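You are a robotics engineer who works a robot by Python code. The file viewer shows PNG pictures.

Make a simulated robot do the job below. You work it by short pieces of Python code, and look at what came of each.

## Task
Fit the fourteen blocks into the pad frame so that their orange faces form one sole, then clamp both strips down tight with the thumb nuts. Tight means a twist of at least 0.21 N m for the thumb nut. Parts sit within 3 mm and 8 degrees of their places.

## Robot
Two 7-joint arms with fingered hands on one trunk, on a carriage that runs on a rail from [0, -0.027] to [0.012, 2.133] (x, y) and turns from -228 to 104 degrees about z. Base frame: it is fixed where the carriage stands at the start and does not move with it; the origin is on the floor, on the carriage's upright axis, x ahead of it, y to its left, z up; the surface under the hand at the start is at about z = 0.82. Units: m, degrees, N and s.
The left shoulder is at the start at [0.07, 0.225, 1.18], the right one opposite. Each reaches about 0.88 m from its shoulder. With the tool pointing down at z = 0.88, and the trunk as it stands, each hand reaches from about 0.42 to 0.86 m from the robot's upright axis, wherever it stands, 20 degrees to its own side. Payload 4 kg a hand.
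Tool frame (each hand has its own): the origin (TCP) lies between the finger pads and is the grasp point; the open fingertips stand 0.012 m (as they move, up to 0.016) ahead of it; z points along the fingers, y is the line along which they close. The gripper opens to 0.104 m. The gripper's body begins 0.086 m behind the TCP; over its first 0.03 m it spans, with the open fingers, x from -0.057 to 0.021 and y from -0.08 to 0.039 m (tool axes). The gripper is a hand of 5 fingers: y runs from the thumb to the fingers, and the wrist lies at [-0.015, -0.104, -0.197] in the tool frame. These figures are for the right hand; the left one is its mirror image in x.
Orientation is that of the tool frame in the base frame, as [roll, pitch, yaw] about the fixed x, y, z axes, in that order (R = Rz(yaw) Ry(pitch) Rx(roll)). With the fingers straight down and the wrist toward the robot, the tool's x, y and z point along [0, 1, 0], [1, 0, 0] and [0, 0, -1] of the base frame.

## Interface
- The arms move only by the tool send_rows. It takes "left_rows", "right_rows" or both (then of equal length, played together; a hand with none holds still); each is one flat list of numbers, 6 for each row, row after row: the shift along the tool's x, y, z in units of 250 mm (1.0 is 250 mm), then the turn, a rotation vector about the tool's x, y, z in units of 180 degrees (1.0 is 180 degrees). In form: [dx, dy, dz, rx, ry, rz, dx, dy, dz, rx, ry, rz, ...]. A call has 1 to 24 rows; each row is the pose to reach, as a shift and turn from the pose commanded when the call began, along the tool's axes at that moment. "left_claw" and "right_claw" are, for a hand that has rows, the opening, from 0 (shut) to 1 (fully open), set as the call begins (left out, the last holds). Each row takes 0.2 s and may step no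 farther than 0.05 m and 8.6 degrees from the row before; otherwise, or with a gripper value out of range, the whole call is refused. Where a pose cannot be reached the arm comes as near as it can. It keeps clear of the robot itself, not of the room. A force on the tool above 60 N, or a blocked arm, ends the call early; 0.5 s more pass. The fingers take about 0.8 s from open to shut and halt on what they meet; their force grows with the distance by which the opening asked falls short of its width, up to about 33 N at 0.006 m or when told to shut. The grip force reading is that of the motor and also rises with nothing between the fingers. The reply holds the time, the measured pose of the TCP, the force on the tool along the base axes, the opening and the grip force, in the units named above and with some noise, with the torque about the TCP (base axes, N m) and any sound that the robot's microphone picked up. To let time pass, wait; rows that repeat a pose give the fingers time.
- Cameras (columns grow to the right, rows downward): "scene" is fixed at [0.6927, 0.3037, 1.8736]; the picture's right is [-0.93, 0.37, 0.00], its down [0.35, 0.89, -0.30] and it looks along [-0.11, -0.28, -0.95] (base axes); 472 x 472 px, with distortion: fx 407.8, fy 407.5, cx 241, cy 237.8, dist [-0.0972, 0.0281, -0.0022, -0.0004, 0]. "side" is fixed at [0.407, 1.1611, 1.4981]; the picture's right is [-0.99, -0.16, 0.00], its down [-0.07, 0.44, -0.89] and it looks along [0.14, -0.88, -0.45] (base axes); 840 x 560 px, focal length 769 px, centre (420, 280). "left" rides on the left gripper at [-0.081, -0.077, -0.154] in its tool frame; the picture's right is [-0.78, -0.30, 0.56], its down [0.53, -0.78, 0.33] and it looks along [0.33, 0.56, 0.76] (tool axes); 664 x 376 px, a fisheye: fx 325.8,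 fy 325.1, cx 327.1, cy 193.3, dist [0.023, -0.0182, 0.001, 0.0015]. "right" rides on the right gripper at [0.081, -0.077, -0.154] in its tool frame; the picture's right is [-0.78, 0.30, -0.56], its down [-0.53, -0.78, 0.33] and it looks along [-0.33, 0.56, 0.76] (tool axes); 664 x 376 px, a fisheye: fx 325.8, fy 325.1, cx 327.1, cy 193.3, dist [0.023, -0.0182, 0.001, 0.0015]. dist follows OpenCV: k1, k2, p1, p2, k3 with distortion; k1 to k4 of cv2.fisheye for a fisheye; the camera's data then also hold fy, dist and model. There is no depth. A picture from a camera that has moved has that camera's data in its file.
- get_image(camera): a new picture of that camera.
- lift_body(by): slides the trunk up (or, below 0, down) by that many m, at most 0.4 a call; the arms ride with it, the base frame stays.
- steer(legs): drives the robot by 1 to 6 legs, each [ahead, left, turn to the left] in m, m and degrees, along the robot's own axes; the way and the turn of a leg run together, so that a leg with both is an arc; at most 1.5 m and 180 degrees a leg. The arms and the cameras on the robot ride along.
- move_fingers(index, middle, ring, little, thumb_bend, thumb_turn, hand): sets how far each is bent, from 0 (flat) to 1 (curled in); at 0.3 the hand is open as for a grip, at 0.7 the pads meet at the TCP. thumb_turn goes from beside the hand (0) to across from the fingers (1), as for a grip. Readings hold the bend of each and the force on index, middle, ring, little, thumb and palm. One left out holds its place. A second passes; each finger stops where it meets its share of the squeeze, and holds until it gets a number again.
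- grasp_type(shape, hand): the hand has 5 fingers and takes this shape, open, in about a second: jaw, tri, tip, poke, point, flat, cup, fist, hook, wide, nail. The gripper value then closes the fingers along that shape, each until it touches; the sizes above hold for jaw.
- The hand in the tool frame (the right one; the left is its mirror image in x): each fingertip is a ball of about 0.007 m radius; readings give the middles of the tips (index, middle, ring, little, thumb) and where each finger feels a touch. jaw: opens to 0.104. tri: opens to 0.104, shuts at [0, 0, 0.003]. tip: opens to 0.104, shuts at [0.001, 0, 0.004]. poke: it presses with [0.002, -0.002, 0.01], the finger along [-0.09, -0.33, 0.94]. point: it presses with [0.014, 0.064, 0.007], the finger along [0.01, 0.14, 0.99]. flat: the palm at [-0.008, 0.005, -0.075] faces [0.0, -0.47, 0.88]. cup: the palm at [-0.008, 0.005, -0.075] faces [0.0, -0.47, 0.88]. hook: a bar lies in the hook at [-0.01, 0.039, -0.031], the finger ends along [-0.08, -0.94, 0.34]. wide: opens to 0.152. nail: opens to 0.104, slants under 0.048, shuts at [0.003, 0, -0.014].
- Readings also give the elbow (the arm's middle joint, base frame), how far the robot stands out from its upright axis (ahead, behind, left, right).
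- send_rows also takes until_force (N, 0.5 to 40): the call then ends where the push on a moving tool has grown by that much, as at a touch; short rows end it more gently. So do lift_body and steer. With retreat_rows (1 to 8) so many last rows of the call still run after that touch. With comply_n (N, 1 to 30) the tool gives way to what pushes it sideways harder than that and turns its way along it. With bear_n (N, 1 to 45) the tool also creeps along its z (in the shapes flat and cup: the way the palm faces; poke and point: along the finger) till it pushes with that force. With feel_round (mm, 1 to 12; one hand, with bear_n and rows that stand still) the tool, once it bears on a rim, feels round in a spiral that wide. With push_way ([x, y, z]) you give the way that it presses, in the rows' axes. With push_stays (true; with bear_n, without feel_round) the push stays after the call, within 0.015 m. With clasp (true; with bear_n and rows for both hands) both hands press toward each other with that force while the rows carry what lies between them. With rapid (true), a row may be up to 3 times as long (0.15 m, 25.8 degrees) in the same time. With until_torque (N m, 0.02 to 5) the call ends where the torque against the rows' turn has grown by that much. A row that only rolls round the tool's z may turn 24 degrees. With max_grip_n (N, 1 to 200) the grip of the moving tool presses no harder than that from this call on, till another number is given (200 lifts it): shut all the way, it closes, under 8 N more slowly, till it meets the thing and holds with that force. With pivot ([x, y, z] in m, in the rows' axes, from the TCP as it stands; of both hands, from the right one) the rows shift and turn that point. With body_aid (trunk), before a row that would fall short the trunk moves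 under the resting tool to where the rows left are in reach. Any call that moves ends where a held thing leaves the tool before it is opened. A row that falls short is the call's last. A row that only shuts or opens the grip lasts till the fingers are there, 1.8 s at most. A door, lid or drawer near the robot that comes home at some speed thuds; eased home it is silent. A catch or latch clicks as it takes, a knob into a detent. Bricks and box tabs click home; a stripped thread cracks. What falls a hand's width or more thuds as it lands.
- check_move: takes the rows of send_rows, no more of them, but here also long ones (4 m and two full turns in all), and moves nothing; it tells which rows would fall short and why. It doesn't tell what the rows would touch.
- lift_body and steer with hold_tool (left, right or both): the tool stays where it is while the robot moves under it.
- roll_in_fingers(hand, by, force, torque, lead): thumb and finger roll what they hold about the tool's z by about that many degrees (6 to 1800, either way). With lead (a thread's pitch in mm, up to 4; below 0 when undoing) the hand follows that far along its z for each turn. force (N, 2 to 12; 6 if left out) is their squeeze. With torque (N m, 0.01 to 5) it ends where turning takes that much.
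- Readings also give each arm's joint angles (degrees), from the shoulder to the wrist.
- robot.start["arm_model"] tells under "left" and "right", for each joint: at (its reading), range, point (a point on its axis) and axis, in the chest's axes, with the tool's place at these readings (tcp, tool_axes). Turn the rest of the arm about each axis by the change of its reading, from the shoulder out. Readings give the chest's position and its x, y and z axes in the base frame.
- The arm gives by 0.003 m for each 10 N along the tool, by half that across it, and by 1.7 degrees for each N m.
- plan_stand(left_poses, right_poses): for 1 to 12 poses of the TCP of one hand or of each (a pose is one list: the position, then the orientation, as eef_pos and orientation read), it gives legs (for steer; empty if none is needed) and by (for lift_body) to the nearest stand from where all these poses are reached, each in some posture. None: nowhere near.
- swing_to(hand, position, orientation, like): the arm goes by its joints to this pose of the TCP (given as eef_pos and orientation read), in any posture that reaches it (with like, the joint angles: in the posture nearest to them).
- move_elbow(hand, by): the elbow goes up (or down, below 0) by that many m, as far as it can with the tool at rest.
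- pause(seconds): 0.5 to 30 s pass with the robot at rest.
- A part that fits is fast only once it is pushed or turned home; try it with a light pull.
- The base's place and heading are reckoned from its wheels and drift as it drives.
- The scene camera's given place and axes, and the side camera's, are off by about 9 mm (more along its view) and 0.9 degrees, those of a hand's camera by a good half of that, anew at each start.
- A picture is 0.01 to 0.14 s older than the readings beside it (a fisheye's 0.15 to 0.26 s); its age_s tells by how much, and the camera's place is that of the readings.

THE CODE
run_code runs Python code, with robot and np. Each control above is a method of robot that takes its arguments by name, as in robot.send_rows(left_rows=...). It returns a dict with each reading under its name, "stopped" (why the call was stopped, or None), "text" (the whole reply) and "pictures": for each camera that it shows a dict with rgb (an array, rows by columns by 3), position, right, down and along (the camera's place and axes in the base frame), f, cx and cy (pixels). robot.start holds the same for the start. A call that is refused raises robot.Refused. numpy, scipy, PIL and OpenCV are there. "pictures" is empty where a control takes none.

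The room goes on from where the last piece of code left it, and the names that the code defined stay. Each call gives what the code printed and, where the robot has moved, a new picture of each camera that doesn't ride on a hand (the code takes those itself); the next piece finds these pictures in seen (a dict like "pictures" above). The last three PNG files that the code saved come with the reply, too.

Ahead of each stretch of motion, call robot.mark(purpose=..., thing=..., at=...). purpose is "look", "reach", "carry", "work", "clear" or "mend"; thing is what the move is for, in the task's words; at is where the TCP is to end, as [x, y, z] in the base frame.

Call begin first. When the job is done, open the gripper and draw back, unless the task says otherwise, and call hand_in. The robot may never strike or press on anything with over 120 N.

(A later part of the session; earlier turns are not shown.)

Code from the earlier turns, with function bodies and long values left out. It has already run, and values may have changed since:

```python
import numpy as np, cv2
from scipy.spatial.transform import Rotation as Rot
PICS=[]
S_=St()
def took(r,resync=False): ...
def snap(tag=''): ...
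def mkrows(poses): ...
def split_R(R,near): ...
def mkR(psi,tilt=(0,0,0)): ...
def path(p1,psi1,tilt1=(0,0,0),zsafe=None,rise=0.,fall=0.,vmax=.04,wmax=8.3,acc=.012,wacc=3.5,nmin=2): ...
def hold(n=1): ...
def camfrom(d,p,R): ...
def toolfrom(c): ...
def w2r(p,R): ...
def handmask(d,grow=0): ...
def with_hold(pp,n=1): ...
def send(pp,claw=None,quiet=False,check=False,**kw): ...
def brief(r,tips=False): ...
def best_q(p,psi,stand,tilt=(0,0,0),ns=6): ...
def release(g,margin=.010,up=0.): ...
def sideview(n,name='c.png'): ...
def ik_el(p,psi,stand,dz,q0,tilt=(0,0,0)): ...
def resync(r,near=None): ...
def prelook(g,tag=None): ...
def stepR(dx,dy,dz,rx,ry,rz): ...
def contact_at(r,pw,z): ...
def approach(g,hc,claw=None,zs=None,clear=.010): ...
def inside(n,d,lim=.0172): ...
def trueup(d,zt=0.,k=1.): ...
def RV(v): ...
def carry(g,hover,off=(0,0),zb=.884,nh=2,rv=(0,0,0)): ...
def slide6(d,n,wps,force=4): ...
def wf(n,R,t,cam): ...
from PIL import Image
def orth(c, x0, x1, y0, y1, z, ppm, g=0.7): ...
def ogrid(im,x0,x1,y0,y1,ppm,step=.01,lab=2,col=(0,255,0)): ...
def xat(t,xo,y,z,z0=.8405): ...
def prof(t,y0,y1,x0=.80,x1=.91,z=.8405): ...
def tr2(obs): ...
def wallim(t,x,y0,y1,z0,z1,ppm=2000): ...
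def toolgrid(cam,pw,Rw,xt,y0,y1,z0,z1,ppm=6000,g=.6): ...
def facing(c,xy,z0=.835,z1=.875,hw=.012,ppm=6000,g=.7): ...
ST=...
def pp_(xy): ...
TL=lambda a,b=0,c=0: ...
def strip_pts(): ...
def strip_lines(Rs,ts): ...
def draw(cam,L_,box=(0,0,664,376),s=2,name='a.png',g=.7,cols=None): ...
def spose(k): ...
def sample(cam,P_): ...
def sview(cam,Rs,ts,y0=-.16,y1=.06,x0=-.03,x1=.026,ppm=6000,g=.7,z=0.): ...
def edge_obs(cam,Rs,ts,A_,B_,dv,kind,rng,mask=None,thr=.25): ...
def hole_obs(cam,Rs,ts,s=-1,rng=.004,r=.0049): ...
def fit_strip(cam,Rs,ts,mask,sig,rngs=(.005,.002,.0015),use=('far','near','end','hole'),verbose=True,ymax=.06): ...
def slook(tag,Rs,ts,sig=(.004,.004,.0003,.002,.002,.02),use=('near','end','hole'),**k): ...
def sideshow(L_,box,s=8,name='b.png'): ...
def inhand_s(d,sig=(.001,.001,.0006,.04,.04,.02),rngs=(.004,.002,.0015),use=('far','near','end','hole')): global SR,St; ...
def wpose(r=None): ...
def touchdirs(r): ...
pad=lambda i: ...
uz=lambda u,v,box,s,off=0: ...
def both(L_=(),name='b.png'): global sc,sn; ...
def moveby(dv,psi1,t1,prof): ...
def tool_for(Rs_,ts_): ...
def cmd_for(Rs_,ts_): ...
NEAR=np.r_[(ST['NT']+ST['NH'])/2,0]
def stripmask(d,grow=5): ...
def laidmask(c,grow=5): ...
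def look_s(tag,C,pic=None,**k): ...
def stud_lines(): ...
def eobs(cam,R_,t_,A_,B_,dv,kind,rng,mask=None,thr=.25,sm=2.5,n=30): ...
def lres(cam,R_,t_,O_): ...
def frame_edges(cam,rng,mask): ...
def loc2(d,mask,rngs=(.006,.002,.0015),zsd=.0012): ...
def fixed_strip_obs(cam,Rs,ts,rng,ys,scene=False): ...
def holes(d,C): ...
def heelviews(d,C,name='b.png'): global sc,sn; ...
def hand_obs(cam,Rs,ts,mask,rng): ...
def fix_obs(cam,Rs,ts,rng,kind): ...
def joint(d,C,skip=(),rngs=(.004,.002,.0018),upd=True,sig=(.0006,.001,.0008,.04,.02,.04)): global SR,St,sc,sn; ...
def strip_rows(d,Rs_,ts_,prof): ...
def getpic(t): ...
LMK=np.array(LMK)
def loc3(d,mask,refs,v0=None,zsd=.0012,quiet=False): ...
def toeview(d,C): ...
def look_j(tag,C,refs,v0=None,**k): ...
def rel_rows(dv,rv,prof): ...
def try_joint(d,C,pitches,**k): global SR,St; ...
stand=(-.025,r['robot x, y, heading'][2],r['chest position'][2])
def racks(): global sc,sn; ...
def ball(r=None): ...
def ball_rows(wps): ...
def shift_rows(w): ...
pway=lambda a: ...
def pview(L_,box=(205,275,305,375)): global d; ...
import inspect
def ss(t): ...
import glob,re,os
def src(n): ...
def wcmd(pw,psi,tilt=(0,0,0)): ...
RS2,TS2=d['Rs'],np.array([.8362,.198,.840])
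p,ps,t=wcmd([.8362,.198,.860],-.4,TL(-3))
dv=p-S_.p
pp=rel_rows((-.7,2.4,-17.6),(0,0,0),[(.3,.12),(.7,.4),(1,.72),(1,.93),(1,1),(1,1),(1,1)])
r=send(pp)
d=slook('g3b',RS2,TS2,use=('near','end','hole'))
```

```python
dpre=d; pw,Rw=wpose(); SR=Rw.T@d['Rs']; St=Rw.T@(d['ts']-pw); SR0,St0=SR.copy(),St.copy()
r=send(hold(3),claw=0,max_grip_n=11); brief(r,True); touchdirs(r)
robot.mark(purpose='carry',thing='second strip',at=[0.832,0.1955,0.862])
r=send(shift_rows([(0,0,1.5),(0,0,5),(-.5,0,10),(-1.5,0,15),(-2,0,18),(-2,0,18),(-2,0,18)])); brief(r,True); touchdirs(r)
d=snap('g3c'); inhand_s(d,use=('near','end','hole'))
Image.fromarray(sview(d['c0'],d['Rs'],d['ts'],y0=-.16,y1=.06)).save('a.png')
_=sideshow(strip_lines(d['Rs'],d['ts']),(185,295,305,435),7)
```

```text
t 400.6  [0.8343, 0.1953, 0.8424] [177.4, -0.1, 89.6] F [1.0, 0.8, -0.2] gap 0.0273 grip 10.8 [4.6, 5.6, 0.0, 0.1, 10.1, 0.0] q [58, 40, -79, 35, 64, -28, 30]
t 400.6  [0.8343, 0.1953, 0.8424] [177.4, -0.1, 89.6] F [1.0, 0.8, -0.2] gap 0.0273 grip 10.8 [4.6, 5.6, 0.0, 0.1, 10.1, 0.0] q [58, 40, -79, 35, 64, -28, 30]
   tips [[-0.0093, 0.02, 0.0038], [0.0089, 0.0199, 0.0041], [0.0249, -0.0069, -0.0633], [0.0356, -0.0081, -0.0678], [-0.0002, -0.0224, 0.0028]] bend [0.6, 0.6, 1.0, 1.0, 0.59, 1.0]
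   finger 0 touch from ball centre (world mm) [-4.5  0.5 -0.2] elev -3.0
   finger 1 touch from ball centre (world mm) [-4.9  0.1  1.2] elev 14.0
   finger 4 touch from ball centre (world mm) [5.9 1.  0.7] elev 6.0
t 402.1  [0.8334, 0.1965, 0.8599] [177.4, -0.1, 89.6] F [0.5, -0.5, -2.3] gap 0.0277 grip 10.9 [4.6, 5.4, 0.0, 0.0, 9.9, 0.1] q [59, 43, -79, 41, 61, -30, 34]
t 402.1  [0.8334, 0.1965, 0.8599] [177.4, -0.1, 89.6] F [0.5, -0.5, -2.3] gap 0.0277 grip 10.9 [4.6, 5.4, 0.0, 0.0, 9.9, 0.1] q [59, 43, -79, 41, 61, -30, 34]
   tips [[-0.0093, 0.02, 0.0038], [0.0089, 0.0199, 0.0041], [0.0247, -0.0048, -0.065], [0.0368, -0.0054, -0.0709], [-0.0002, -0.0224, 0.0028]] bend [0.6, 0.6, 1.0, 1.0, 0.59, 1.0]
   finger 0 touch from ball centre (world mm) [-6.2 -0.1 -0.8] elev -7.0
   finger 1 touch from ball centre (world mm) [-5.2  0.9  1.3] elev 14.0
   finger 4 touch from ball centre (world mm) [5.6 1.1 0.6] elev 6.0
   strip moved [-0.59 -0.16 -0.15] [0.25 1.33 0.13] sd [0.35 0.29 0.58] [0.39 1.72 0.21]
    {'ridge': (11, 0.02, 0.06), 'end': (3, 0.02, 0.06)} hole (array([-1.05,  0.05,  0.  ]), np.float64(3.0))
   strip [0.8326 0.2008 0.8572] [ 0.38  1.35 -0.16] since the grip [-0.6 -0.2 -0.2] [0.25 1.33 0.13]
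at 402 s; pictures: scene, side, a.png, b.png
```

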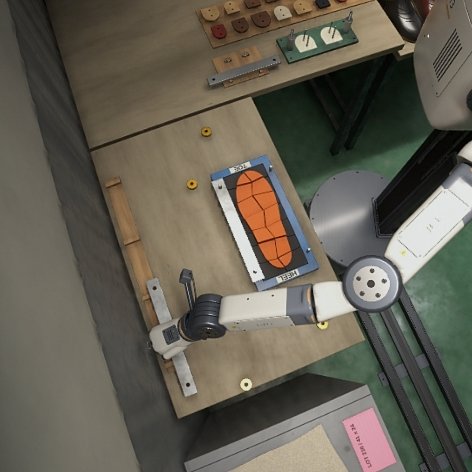

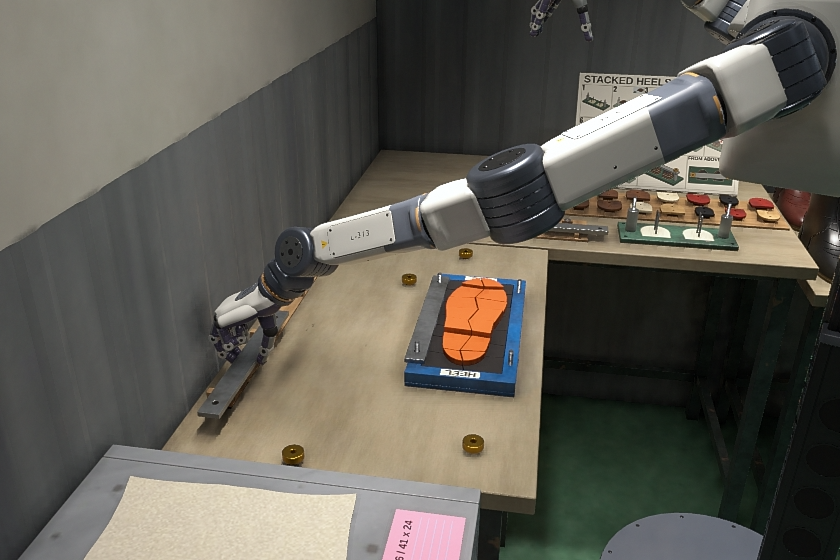

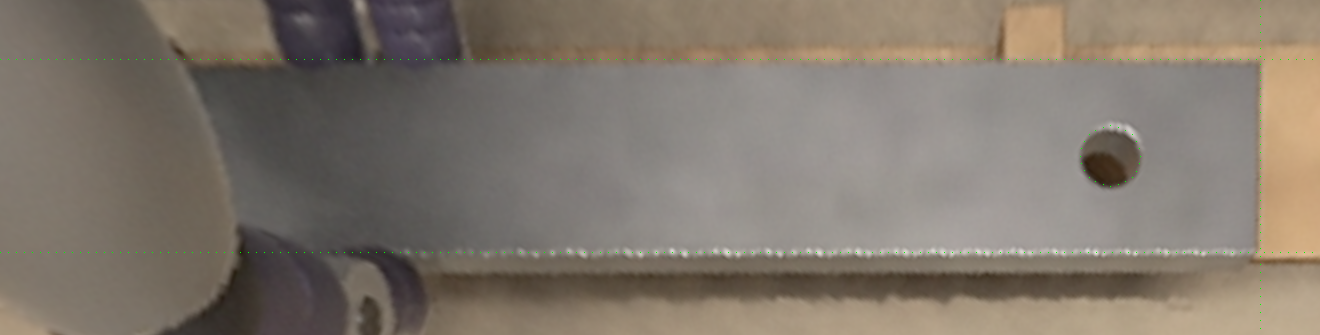

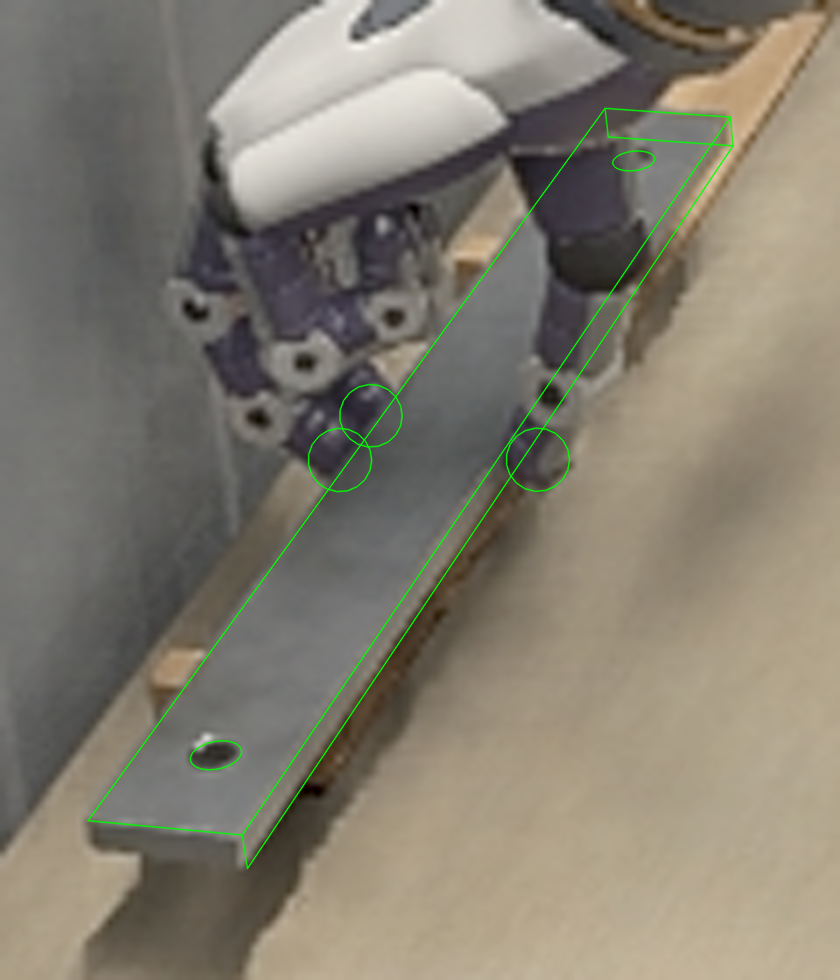

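```python
p,ps,t=cmd_for(np.eye(3),np.r_[NEAR[:2],.886]); print(p,ps,np.degrees(t))
pp=with_hold(path(p,ps,t,zsafe=.912,vmax=.032,acc=.007),2); print(len(pp[0]))
k=np.unique(np.linspace(0,len(pp[0])-1,min(24,len(pp[0]))).round().astype(int))
print(robot.check_move(left_rows=mkrows([pp[0][i] for i in k]))['text'][:900])
print(best_q(p,ps,stand,t))
print(NEAR,ST)
```

```text
[ 0.4333 -0.0023  0.8882] -0.22146486572892743 [-3.9487 -0.2703  0.0093]
23
every row is in reach
left fingertips at the last pose, as now bent (base frame): [[0.453, -0.012, 0.884], [0.453, 0.006, 0.884], [0.424, 0.022, 0.953], [0.424, 0.034, 0.958], [0.411, -0.003, 0.883]]
(15, array([ 0.5676,  0.8227, -1.3929,  2.238 , -0.0119, -1.6408,  1.7334]), 4)
[0.4324 0.0021 0.    ] {'FH': array([0.581 , 0.1274]), 'FT': array([ 0.5809, -0.1229]), 'NT': array([ 0.4323, -0.123 ]), 'NH': array([0.4324, 0.1273])}
at 402 s; pictures: scene, side
```

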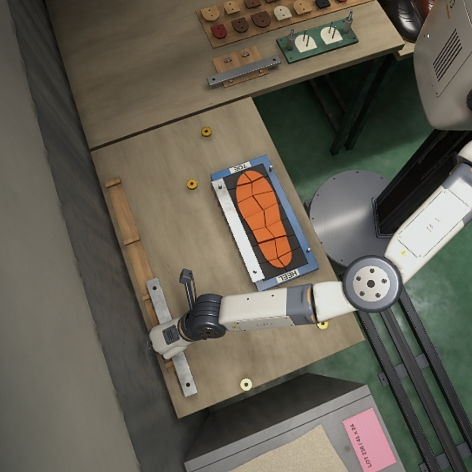

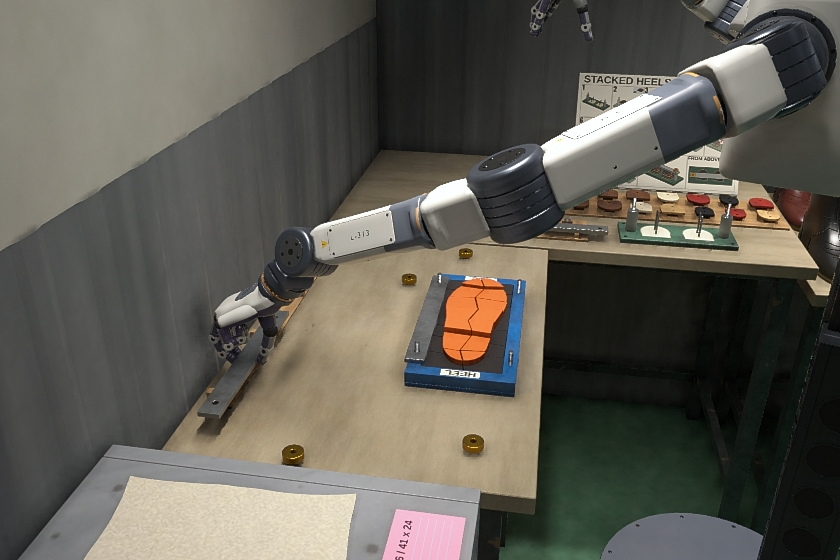

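```python
robot.mark(purpose='carry',thing='second strip',at=[0.4333,-0.002,0.889])
t=TL(-3.2,-.1,0)
pp=with_hold(path(p+[0,0,.0005],ps,t,zsafe=.912,vmax=.032,acc=.007),3)
r=send(pp); brief(r,True); touchdirs(r)
print([q['tag'] for q in PICS if 'loc' in q][-60:])
d=snap('hovN1'); Image.fromarray(d['img'] if 'img' in d else d['rgb']).resize((1328,752),Image.LANCZOS).save('c.png')
```

```text
t 407.1  [0.4331, -0.0024, 0.8879] [177.2, -0.1, 89.6] F [-0.4, 0.6, -1.8] gap 0.0269 grip 10.8 [5.0, 5.1, 0.1, 0.0, 10.2, 0.0] q [42, 47, -89, 128, 4, -93, 105]
t 407.1  [0.4331, -0.0024, 0.8879] [177.2, -0.1, 89.6] F [-0.4, 0.6, -1.8] gap 0.0269 grip 10.8 [5.0, 5.1, 0.1, 0.0, 10.2, 0.0] q [42, 47, -89, 128, 4, -93, 105]
   tips [[-0.0093, 0.02, 0.0038], [0.0089, 0.0199, 0.0041], [0.0248, -0.0036, -0.0662], [0.0368, -0.0054, -0.0709], [-0.0015, -0.0214, 0.003]] bend [0.6, 0.6, 1.0, 1.0, 0.59, 1.0]
   finger 0 touch from ball centre (world mm) [-4.9 -0.7  0.1] elev 1.0
   finger 1 touch from ball centre (world mm) [-4.9  0.6 -0.2] elev -3.0
   finger 4 touch from ball centre (world mm) [ 4.6 -0.4  0.4] elev 5.0
['pre3F5', 'gripF5', 'hovF5', 'lowF5', 'relF5', 'preF4', 'gripF4', 'hovF4', 'lowF4', 'low2F4', 'low3F4', 'low4F4', 'relF4', 'preN0', 'gripN0', 'standC', 'hovN0', 'midN0', 'lowN0', 'relN0', 'preF3', 'gripF3', 'hovF3', 'midF3', 'lowF3', 'low2F3', 'low3F3', 'relF3', 'preF2', 'gripF2', 'grip2F2', 'hovF2', 'lowF2', 'relF2', 'preF0', 'gripF0', 'hovF0', 'midF0', 'lowF0', 'relF0', 'preF1', 'gripF1', 'hovF1', 'midF1', 'mid2F1', 'lowF1', 'low2F1', 'low3F1', 'low4F1', 'relF1', 'rel2F1', 'standD', 'hovS2', 'midS2', 'mid2S2', 'mid3S2', 'lowS2', 'low2S2', 'low3S2', 'rel2S2']
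Traceback (most recent call last):
  File "code237", line 6, in <module>
    d=snap('hovN1'); Image.fromarray(d['img'] if 'img' in d else d['rgb']).resize((1328,752),Image.LANCZOS).save('c.png')
                                                                 ~^^^^^^^
KeyError: 'rgb'
at 407 s; pictures: scene, side
```

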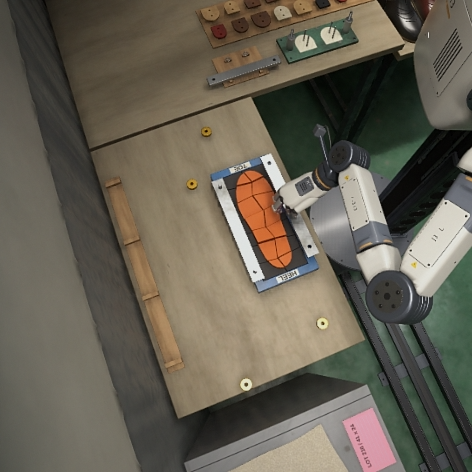

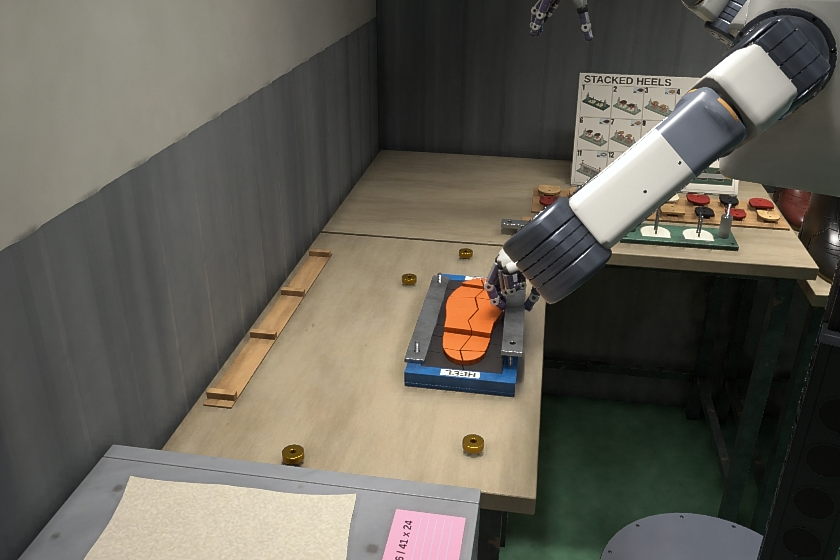

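```python
print(d.keys()); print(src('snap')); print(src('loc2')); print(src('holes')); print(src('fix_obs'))
c=camfrom(d,*wpose())
_=draw(c,strip_lines(wpose()[1]@SR,wpose()[0]+wpose()[1]@St)+stud_lines(),(0,0,664,376),2,'c.png')
print(len(LMK),np.array(LMK).min(0),np.array(LMK).max(0))
```

```text
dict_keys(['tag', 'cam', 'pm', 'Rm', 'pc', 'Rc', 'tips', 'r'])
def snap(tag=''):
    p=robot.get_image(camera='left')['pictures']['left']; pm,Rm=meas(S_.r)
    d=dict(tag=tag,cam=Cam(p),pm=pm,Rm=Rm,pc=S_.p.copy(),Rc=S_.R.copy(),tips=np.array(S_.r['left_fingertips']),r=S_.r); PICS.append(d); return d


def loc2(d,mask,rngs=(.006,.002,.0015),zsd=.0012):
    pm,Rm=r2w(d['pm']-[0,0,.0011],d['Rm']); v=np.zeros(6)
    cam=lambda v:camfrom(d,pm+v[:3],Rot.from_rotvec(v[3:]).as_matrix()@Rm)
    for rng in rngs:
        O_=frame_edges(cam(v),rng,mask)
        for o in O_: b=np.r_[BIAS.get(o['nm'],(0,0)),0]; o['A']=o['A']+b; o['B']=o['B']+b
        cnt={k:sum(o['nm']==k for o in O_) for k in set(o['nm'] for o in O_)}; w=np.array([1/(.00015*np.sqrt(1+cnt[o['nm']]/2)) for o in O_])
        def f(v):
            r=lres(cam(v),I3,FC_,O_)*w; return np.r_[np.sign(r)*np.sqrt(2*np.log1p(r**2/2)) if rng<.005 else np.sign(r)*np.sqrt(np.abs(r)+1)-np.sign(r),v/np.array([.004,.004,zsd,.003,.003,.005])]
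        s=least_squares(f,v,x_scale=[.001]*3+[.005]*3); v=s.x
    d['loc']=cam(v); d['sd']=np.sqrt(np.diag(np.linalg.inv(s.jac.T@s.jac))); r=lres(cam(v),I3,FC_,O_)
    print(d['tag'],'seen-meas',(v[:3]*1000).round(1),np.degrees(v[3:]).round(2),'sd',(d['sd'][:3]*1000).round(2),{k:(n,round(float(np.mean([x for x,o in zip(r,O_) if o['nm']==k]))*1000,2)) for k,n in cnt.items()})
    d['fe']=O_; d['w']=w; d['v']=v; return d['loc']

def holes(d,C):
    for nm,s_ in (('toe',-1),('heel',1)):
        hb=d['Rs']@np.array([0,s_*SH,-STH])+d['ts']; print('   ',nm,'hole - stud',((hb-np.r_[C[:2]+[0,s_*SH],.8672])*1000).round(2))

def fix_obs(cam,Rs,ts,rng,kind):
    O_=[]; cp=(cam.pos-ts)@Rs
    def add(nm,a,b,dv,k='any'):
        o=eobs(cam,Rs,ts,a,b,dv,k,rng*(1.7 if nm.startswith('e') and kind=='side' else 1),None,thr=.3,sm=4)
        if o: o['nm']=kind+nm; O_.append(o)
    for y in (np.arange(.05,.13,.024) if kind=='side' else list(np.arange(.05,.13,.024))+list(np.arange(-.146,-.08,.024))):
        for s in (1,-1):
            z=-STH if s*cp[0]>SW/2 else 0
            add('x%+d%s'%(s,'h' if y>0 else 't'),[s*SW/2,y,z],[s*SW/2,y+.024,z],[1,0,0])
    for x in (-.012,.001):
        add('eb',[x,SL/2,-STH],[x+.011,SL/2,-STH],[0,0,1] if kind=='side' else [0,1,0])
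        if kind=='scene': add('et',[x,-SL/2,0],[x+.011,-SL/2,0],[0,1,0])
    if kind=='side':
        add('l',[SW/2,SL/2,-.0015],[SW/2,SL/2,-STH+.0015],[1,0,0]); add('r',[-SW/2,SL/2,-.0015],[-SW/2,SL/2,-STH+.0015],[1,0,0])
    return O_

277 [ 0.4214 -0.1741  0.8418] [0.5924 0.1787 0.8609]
at 407 s; pictures: c.png
```

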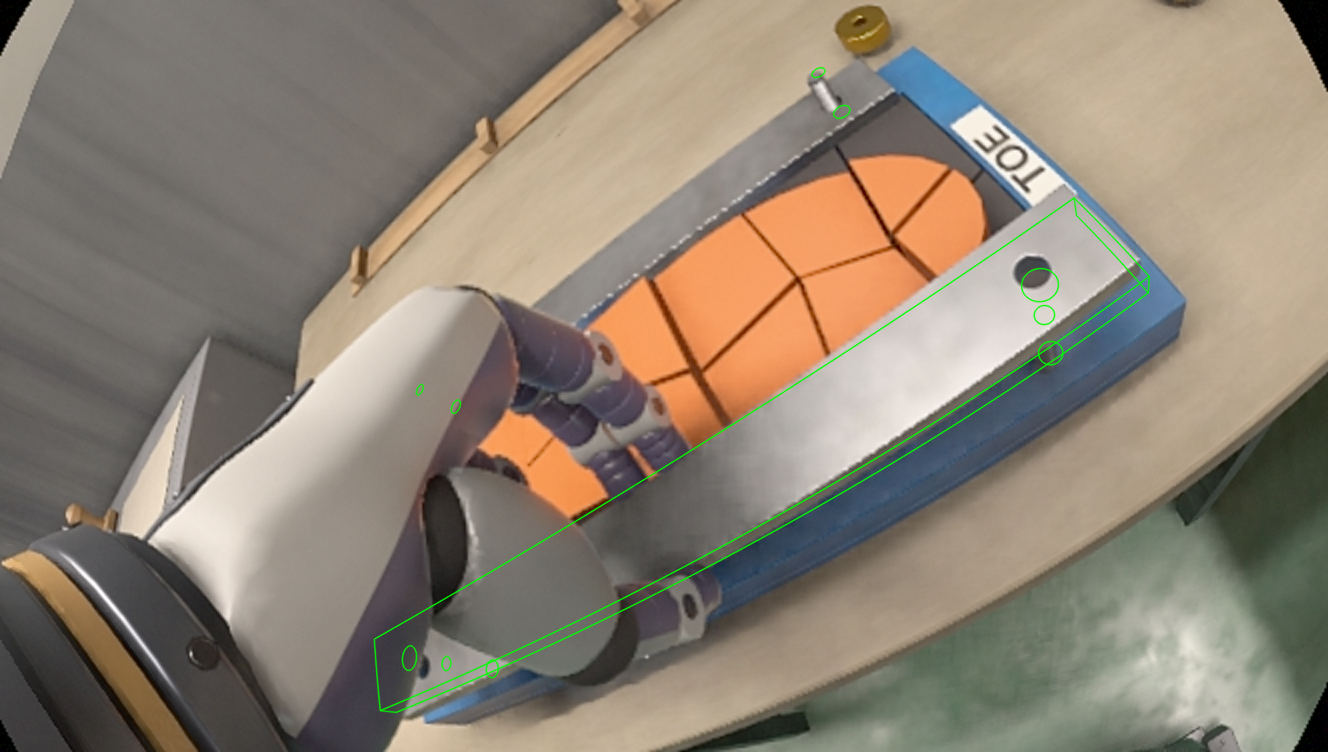

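```python
dN1=d
inhand_s(d,sig=(.001,.001,.0006,.02,.02,.05),rngs=(.006,.004,.002,.0015),use=('far','near','end','hole'))
REFS=[getpic('rel2S2'),getpic('hovS2'),getpic('rel2F1')]
print([('mask' in q) for q in REFS])
m=handmask(d,2)&stripmask(d,5)&laidmask(camfrom(d,*wpose()),3)
loc3(d,m,REFS); v1=d['v'].copy(); loc3(d,m,REFS[::-1],v1)
joint(d,NEAR,skip=('sidel',)); toeview(d,NEAR); heelviews(d,NEAR)
```

```text
strip moved [-0.22 -0.94 -0.34] [-0.35  1.1   2.2 ] sd [0.34 0.31 0.55] [0.36 0.51 0.22]
    {'far': (10, -0.02, 0.16), 'ridge': (11, 0.04, 0.05), 'end': (3, -0.1, 0.15)} hole (array([-0.85,  0.15,  0.  ]), np.float64(3.0))
   strip [0.432  0.0011 0.8848] [0.05 2.24 2.04] since the grip [-0.8 -1.1 -0.5] [-0.08  2.42  2.34]
[True, True, True]
hovN1 seen-meas [ 1.47 -3.05 -0.08] [-0.1  -0.07  0.  ] sd [0.37 0.26 0.45] n 52 med 0.09
hovN1 seen-meas [ 1.85 -3.27 -0.1 ] [-0.03 -0.05  0.06] sd [0.52 0.29 0.62] n 46 med 0.12
   joint: moved [0.62 0.5  0.68] [-0.23  0.15 -0.9 ] sd [0.15 0.23 0.31] [0.12 0.62 0.09] 
     {'end': -0.19, 'far': 0.03, 'near': 0.15, 'sideeb': 0.39, 'sider': 0.82, 'sidex+1h': -0.16, 'sidex-1h': 0.54, 'sceneeb': 0.29, 'sceneet': 0.12, 'scenex+1h': -0.85, 'scenex+1t': -1.06, 'scenex-1h': 0.9, 'scenex-1t': -0.28} hole [-0.15 -0.35  0.  ]
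   strip [  2.1  -3.8 884.9] [-0.23  2.33  1.21]
    toe hole - stud [ 4.44 -3.84 10.12]
    heel hole - stud [-0.85 -3.9   9.2 ]
at 407 s; pictures: a.png, b.png
```

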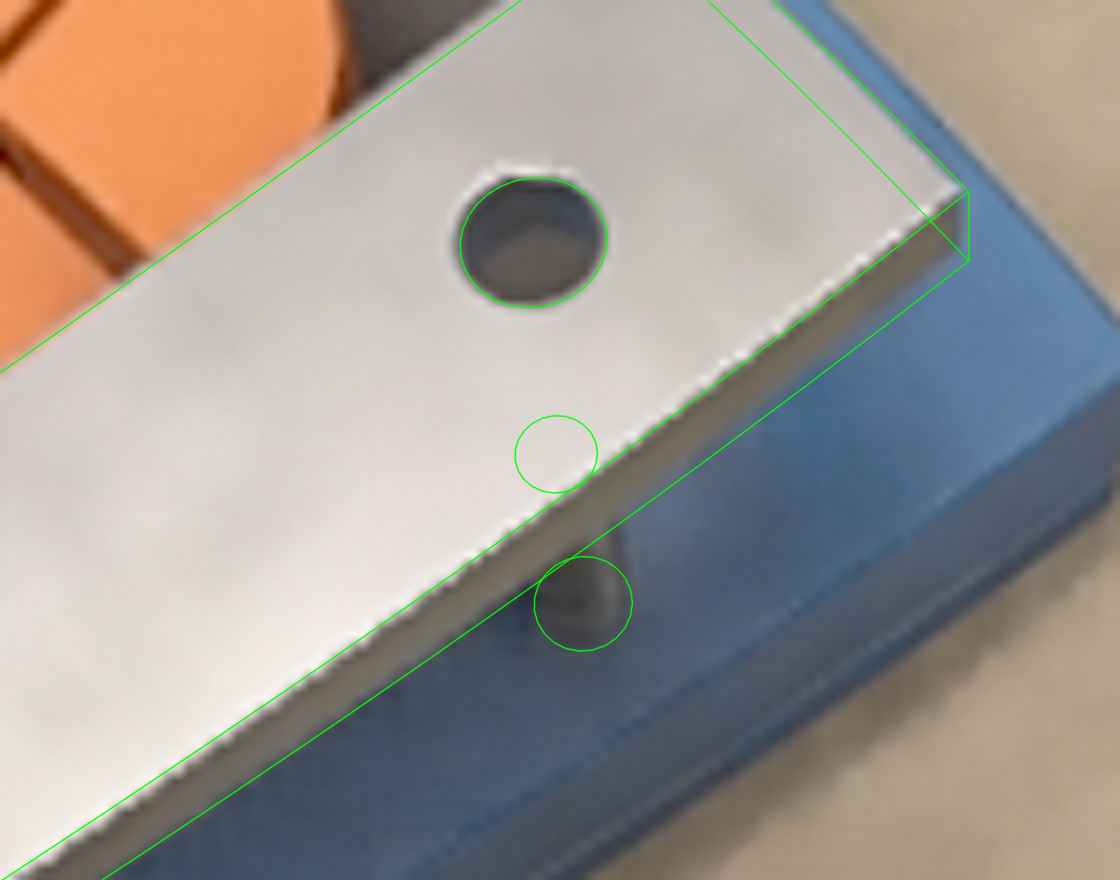

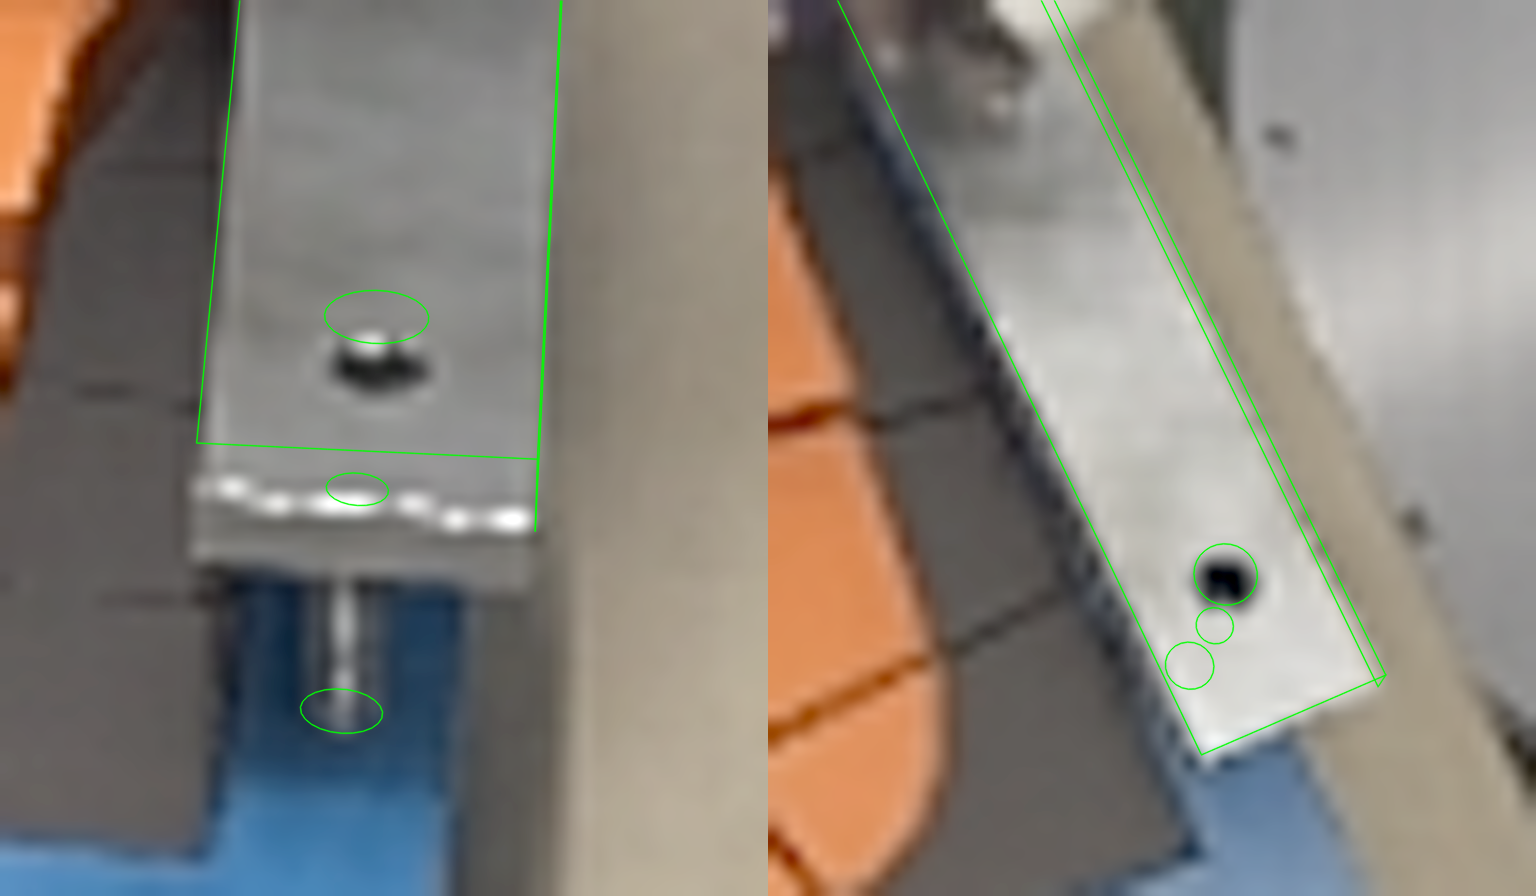

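```python
pw,Rw=toolfrom(d['loc'])
SR=Rw.T@Rot.from_rotvec(np.radians([-2.2,1.5,.8])).as_matrix()
joint(d,NEAR,skip=('sidel',)); joint(d,NEAR,skip=('sidel',),rngs=(.002,.0018)); toeview(d,NEAR); heelviews(d,NEAR)
```

```text
joint: moved [-0.01  0.05  0.17] [1.97 0.44 0.41] sd [0.14 0.21 0.31] [0.11 0.62 0.08] 
     {'end': -0.15, 'far': -0.08, 'near': 0.18, 'sideeb': 0.3, 'sider': 0.73, 'sidex+1h': -0.23, 'sidex-1h': 0.47, 'sceneeb': 0.29, 'sceneet': 0.06, 'scenex+1h': -0.89, 'scenex+1t': -1.07, 'scenex-1h': 0.88, 'scenex-1t': -0.19} hole [-0.15 -0.35  0.  ]
   strip [  2.1  -3.8 885. ] [-0.23  1.96  1.18]
    toe hole - stud [ 4.42 -3.78 10.28]
    heel hole - stud [-0.74 -3.83  9.37]
   joint: moved [-0.    0.01  0.01] [-0.01  0.29 -0.02] sd [0.15 0.22 0.31] [0.11 0.62 0.08] 
     {'end': -0.17, 'far': -0.03, 'near': 0.14, 'sideeb': 0.31, 'sider': 0.74, 'sidex+1h': -0.22, 'sidex-1h': 0.5, 'sceneeb': 0.3, 'sceneet': 0.07, 'scenex+1h': -0.88, 'scenex+1t': -1.01, 'scenex-1h': 0.9, 'scenex-1t': -0.16} hole [-0.15 -0.35  0.  ]
   strip [  2.1  -3.8 885. ] [-0.24  2.25  1.16]
    toe hole - stud [ 4.35 -3.77 10.31]
    heel hole - stud [-0.75 -3.83  9.36]
at 407 s; pictures: a.png, b.png
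```

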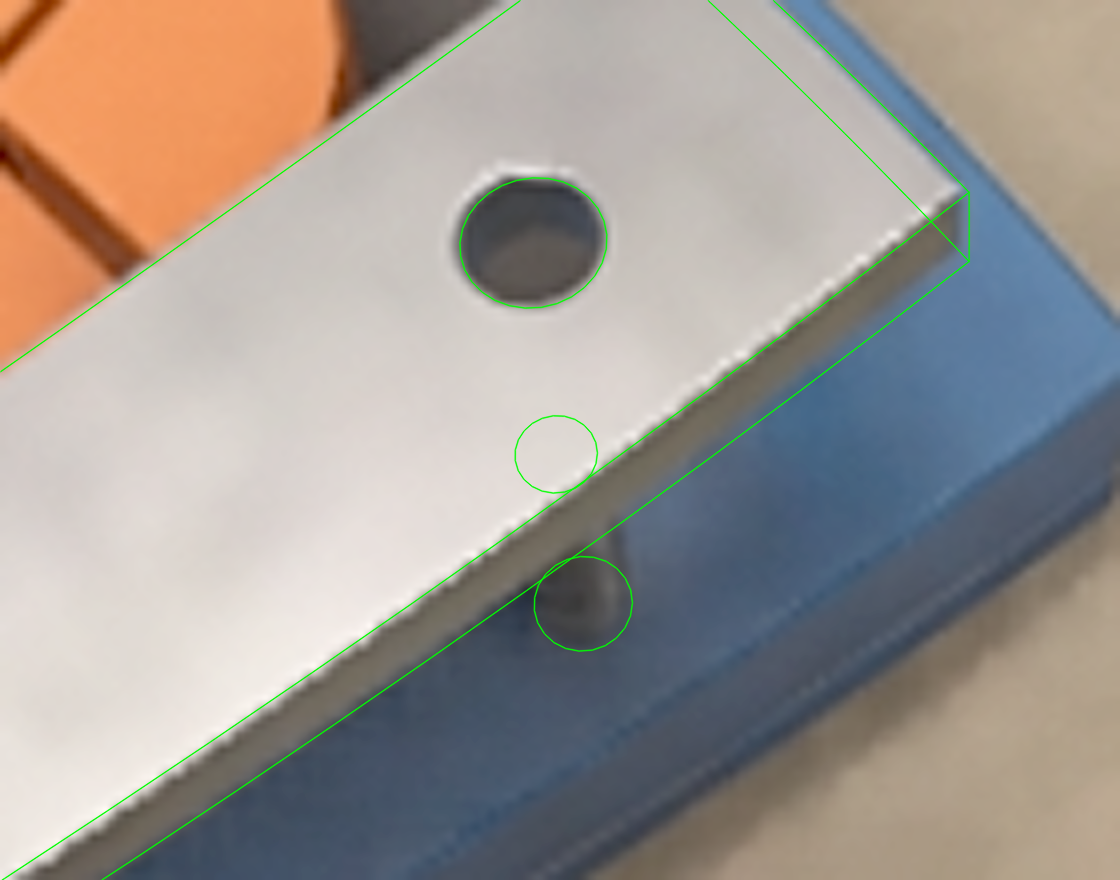

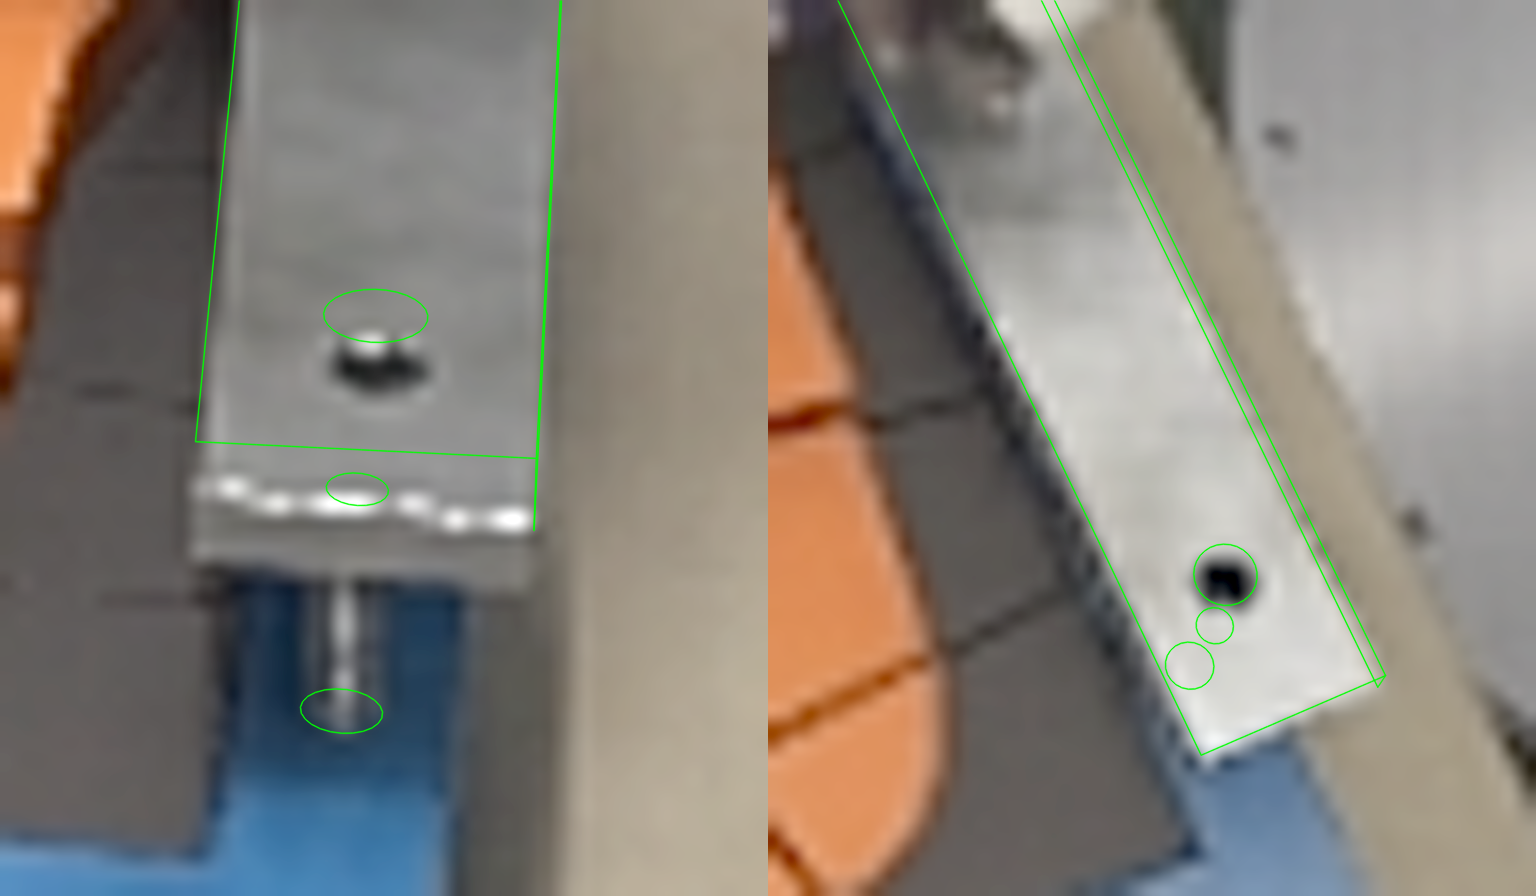

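```python
SR=Rw.T@Rot.from_rotvec(np.radians([-2.4,1.5,.6])).as_matrix()
joint(d,NEAR,skip=('sidel',),rngs=(.0018,.0016)); joint(d,NEAR,skip=('sidel',),rngs=(.0018,.0016)); toeview(d,NEAR); heelviews(d,NEAR)
```

```text
joint: moved [-0.31 -0.65 -1.36] [0.18 1.84 0.26] sd [0.14 0.23 0.29] [0.11 0.51 0.08] 
     {'end': 0.36, 'far': -0.1, 'near': 0.1, 'sideeb': -0.11, 'sider': 0.36, 'sidex+1h': -0.23, 'sidex-1h': 0.43, 'sceneeb': 0.16, 'sceneet': -0.77, 'scenex+1h': -0.81, 'scenex+1t': -0.38, 'scenex-1h': -0.09, 'scenex-1t': 0.67} hole [-1.05  1.25  0.  ]
   strip [  1.8  -4.5 883.7] [-2.22  3.35  0.81]
    toe hole - stud [ 3.23 -4.67 13.32]
    heel hole - stud [-0.61 -4.89  3.72]
   joint: moved [ 0.07 -0.21 -0.21] [0.   0.23 0.03] sd [0.14 0.23 0.28] [0.11 0.5  0.08] 
     {'end': 0.27, 'far': -0.03, 'near': 0.06, 'sideeb': -0.07, 'sider': 0.39, 'sidex+1h': -0.23, 'sidex-1h': 0.47, 'sceneeb': 0.04, 'sceneet': -0.94, 'scenex+1h': -0.92, 'scenex+1t': -0.45, 'scenex-1h': -0.16, 'scenex-1t': 0.72} hole [-0.95  1.35  0.  ]
   strip [  1.8  -4.7 883.5] [-2.22  3.58  0.84]
    toe hole - stud [ 3.33 -4.89 13.1 ]
    heel hole - stud [-0.65 -5.11  3.52]
at 407 s; pictures: a.png, b.png
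```

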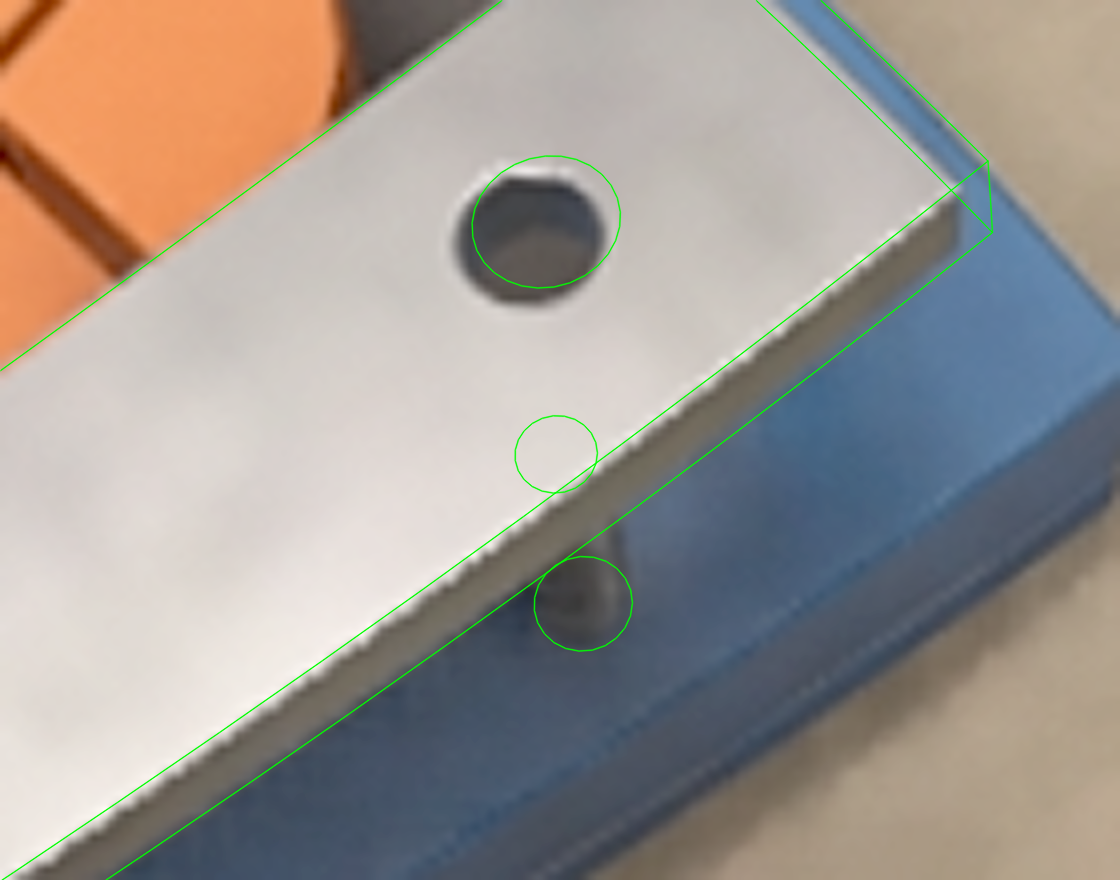

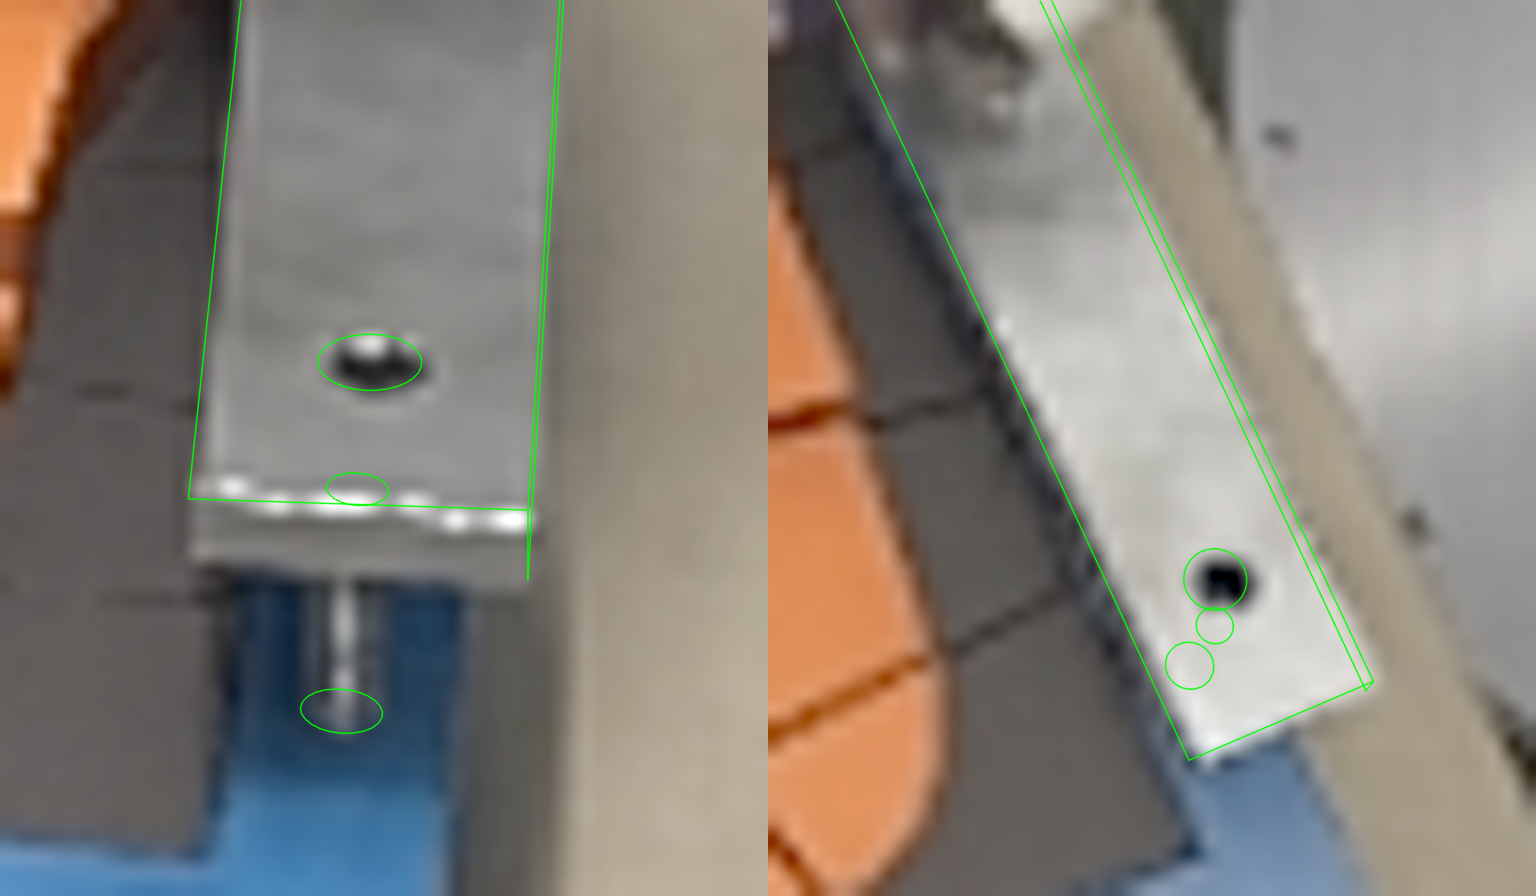

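```python
SR=Rw.T@Rot.from_rotvec(np.radians([-2.2,2,.9])).as_matrix(); St=Rw.T@(NEAR+[.0012,-.0030,.8838]-pw)
for i in range(2): joint(d,NEAR,skip=('sidel','end'),rngs=(.0018,.0016),sig=(.001,.002,.0012,.04,.02,.04))
toeview(d,NEAR); heelviews(d,NEAR); print(SR0.T@(St-St0)*1000)
```

```text
joint: moved [ 0.75 -0.64 -0.46] [0.31 1.03 0.1 ] sd [0.15 0.22 0.3 ] [0.12 0.52 0.08] 
     {'far': -0.03, 'near': 0.1, 'sideeb': -0.06, 'sider': 0.53, 'sidex+1h': -0.23, 'sidex-1h': 0.46, 'sceneeb': 0.55, 'sceneet': -0.65, 'scenex+1h': -0.97, 'scenex+1t': -0.89, 'scenex-1h': -0.03, 'scenex-1t': 0.35} hole [-0.85 -0.05  0.  ]
   strip [  1.9  -3.6 883.3] [-1.9   3.03  0.98]
    toe hole - stud [ 3.77 -3.83 12.24]
    heel hole - stud [-0.72 -4.01  4.06]
   joint: moved [ 0.11 -0.07 -0.21] [0.06 0.13 0.05] sd [0.15 0.22 0.3 ] [0.12 0.51 0.08] 
     {'far': 0.0, 'near': 0.06, 'sideeb': -0.07, 'sider': 0.49, 'sidex+1h': -0.22, 'sidex-1h': 0.47, 'sceneeb': 0.66, 'sceneet': -0.58, 'scenex+1h': -0.93, 'scenex+1t': -0.76, 'scenex-1h': -0.09, 'scenex-1t': 0.38} hole [-0.85  0.05  0.  ]
   strip [  2.   -3.7 883.1] [-1.84  3.16  1.02]
    toe hole - stud [ 3.94 -3.9  11.9 ]
    heel hole - stud [-0.73 -4.07  3.97]
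[-0.2662 -0.4744 -1.5779]
at 407 s; pictures: a.png, b.png
```

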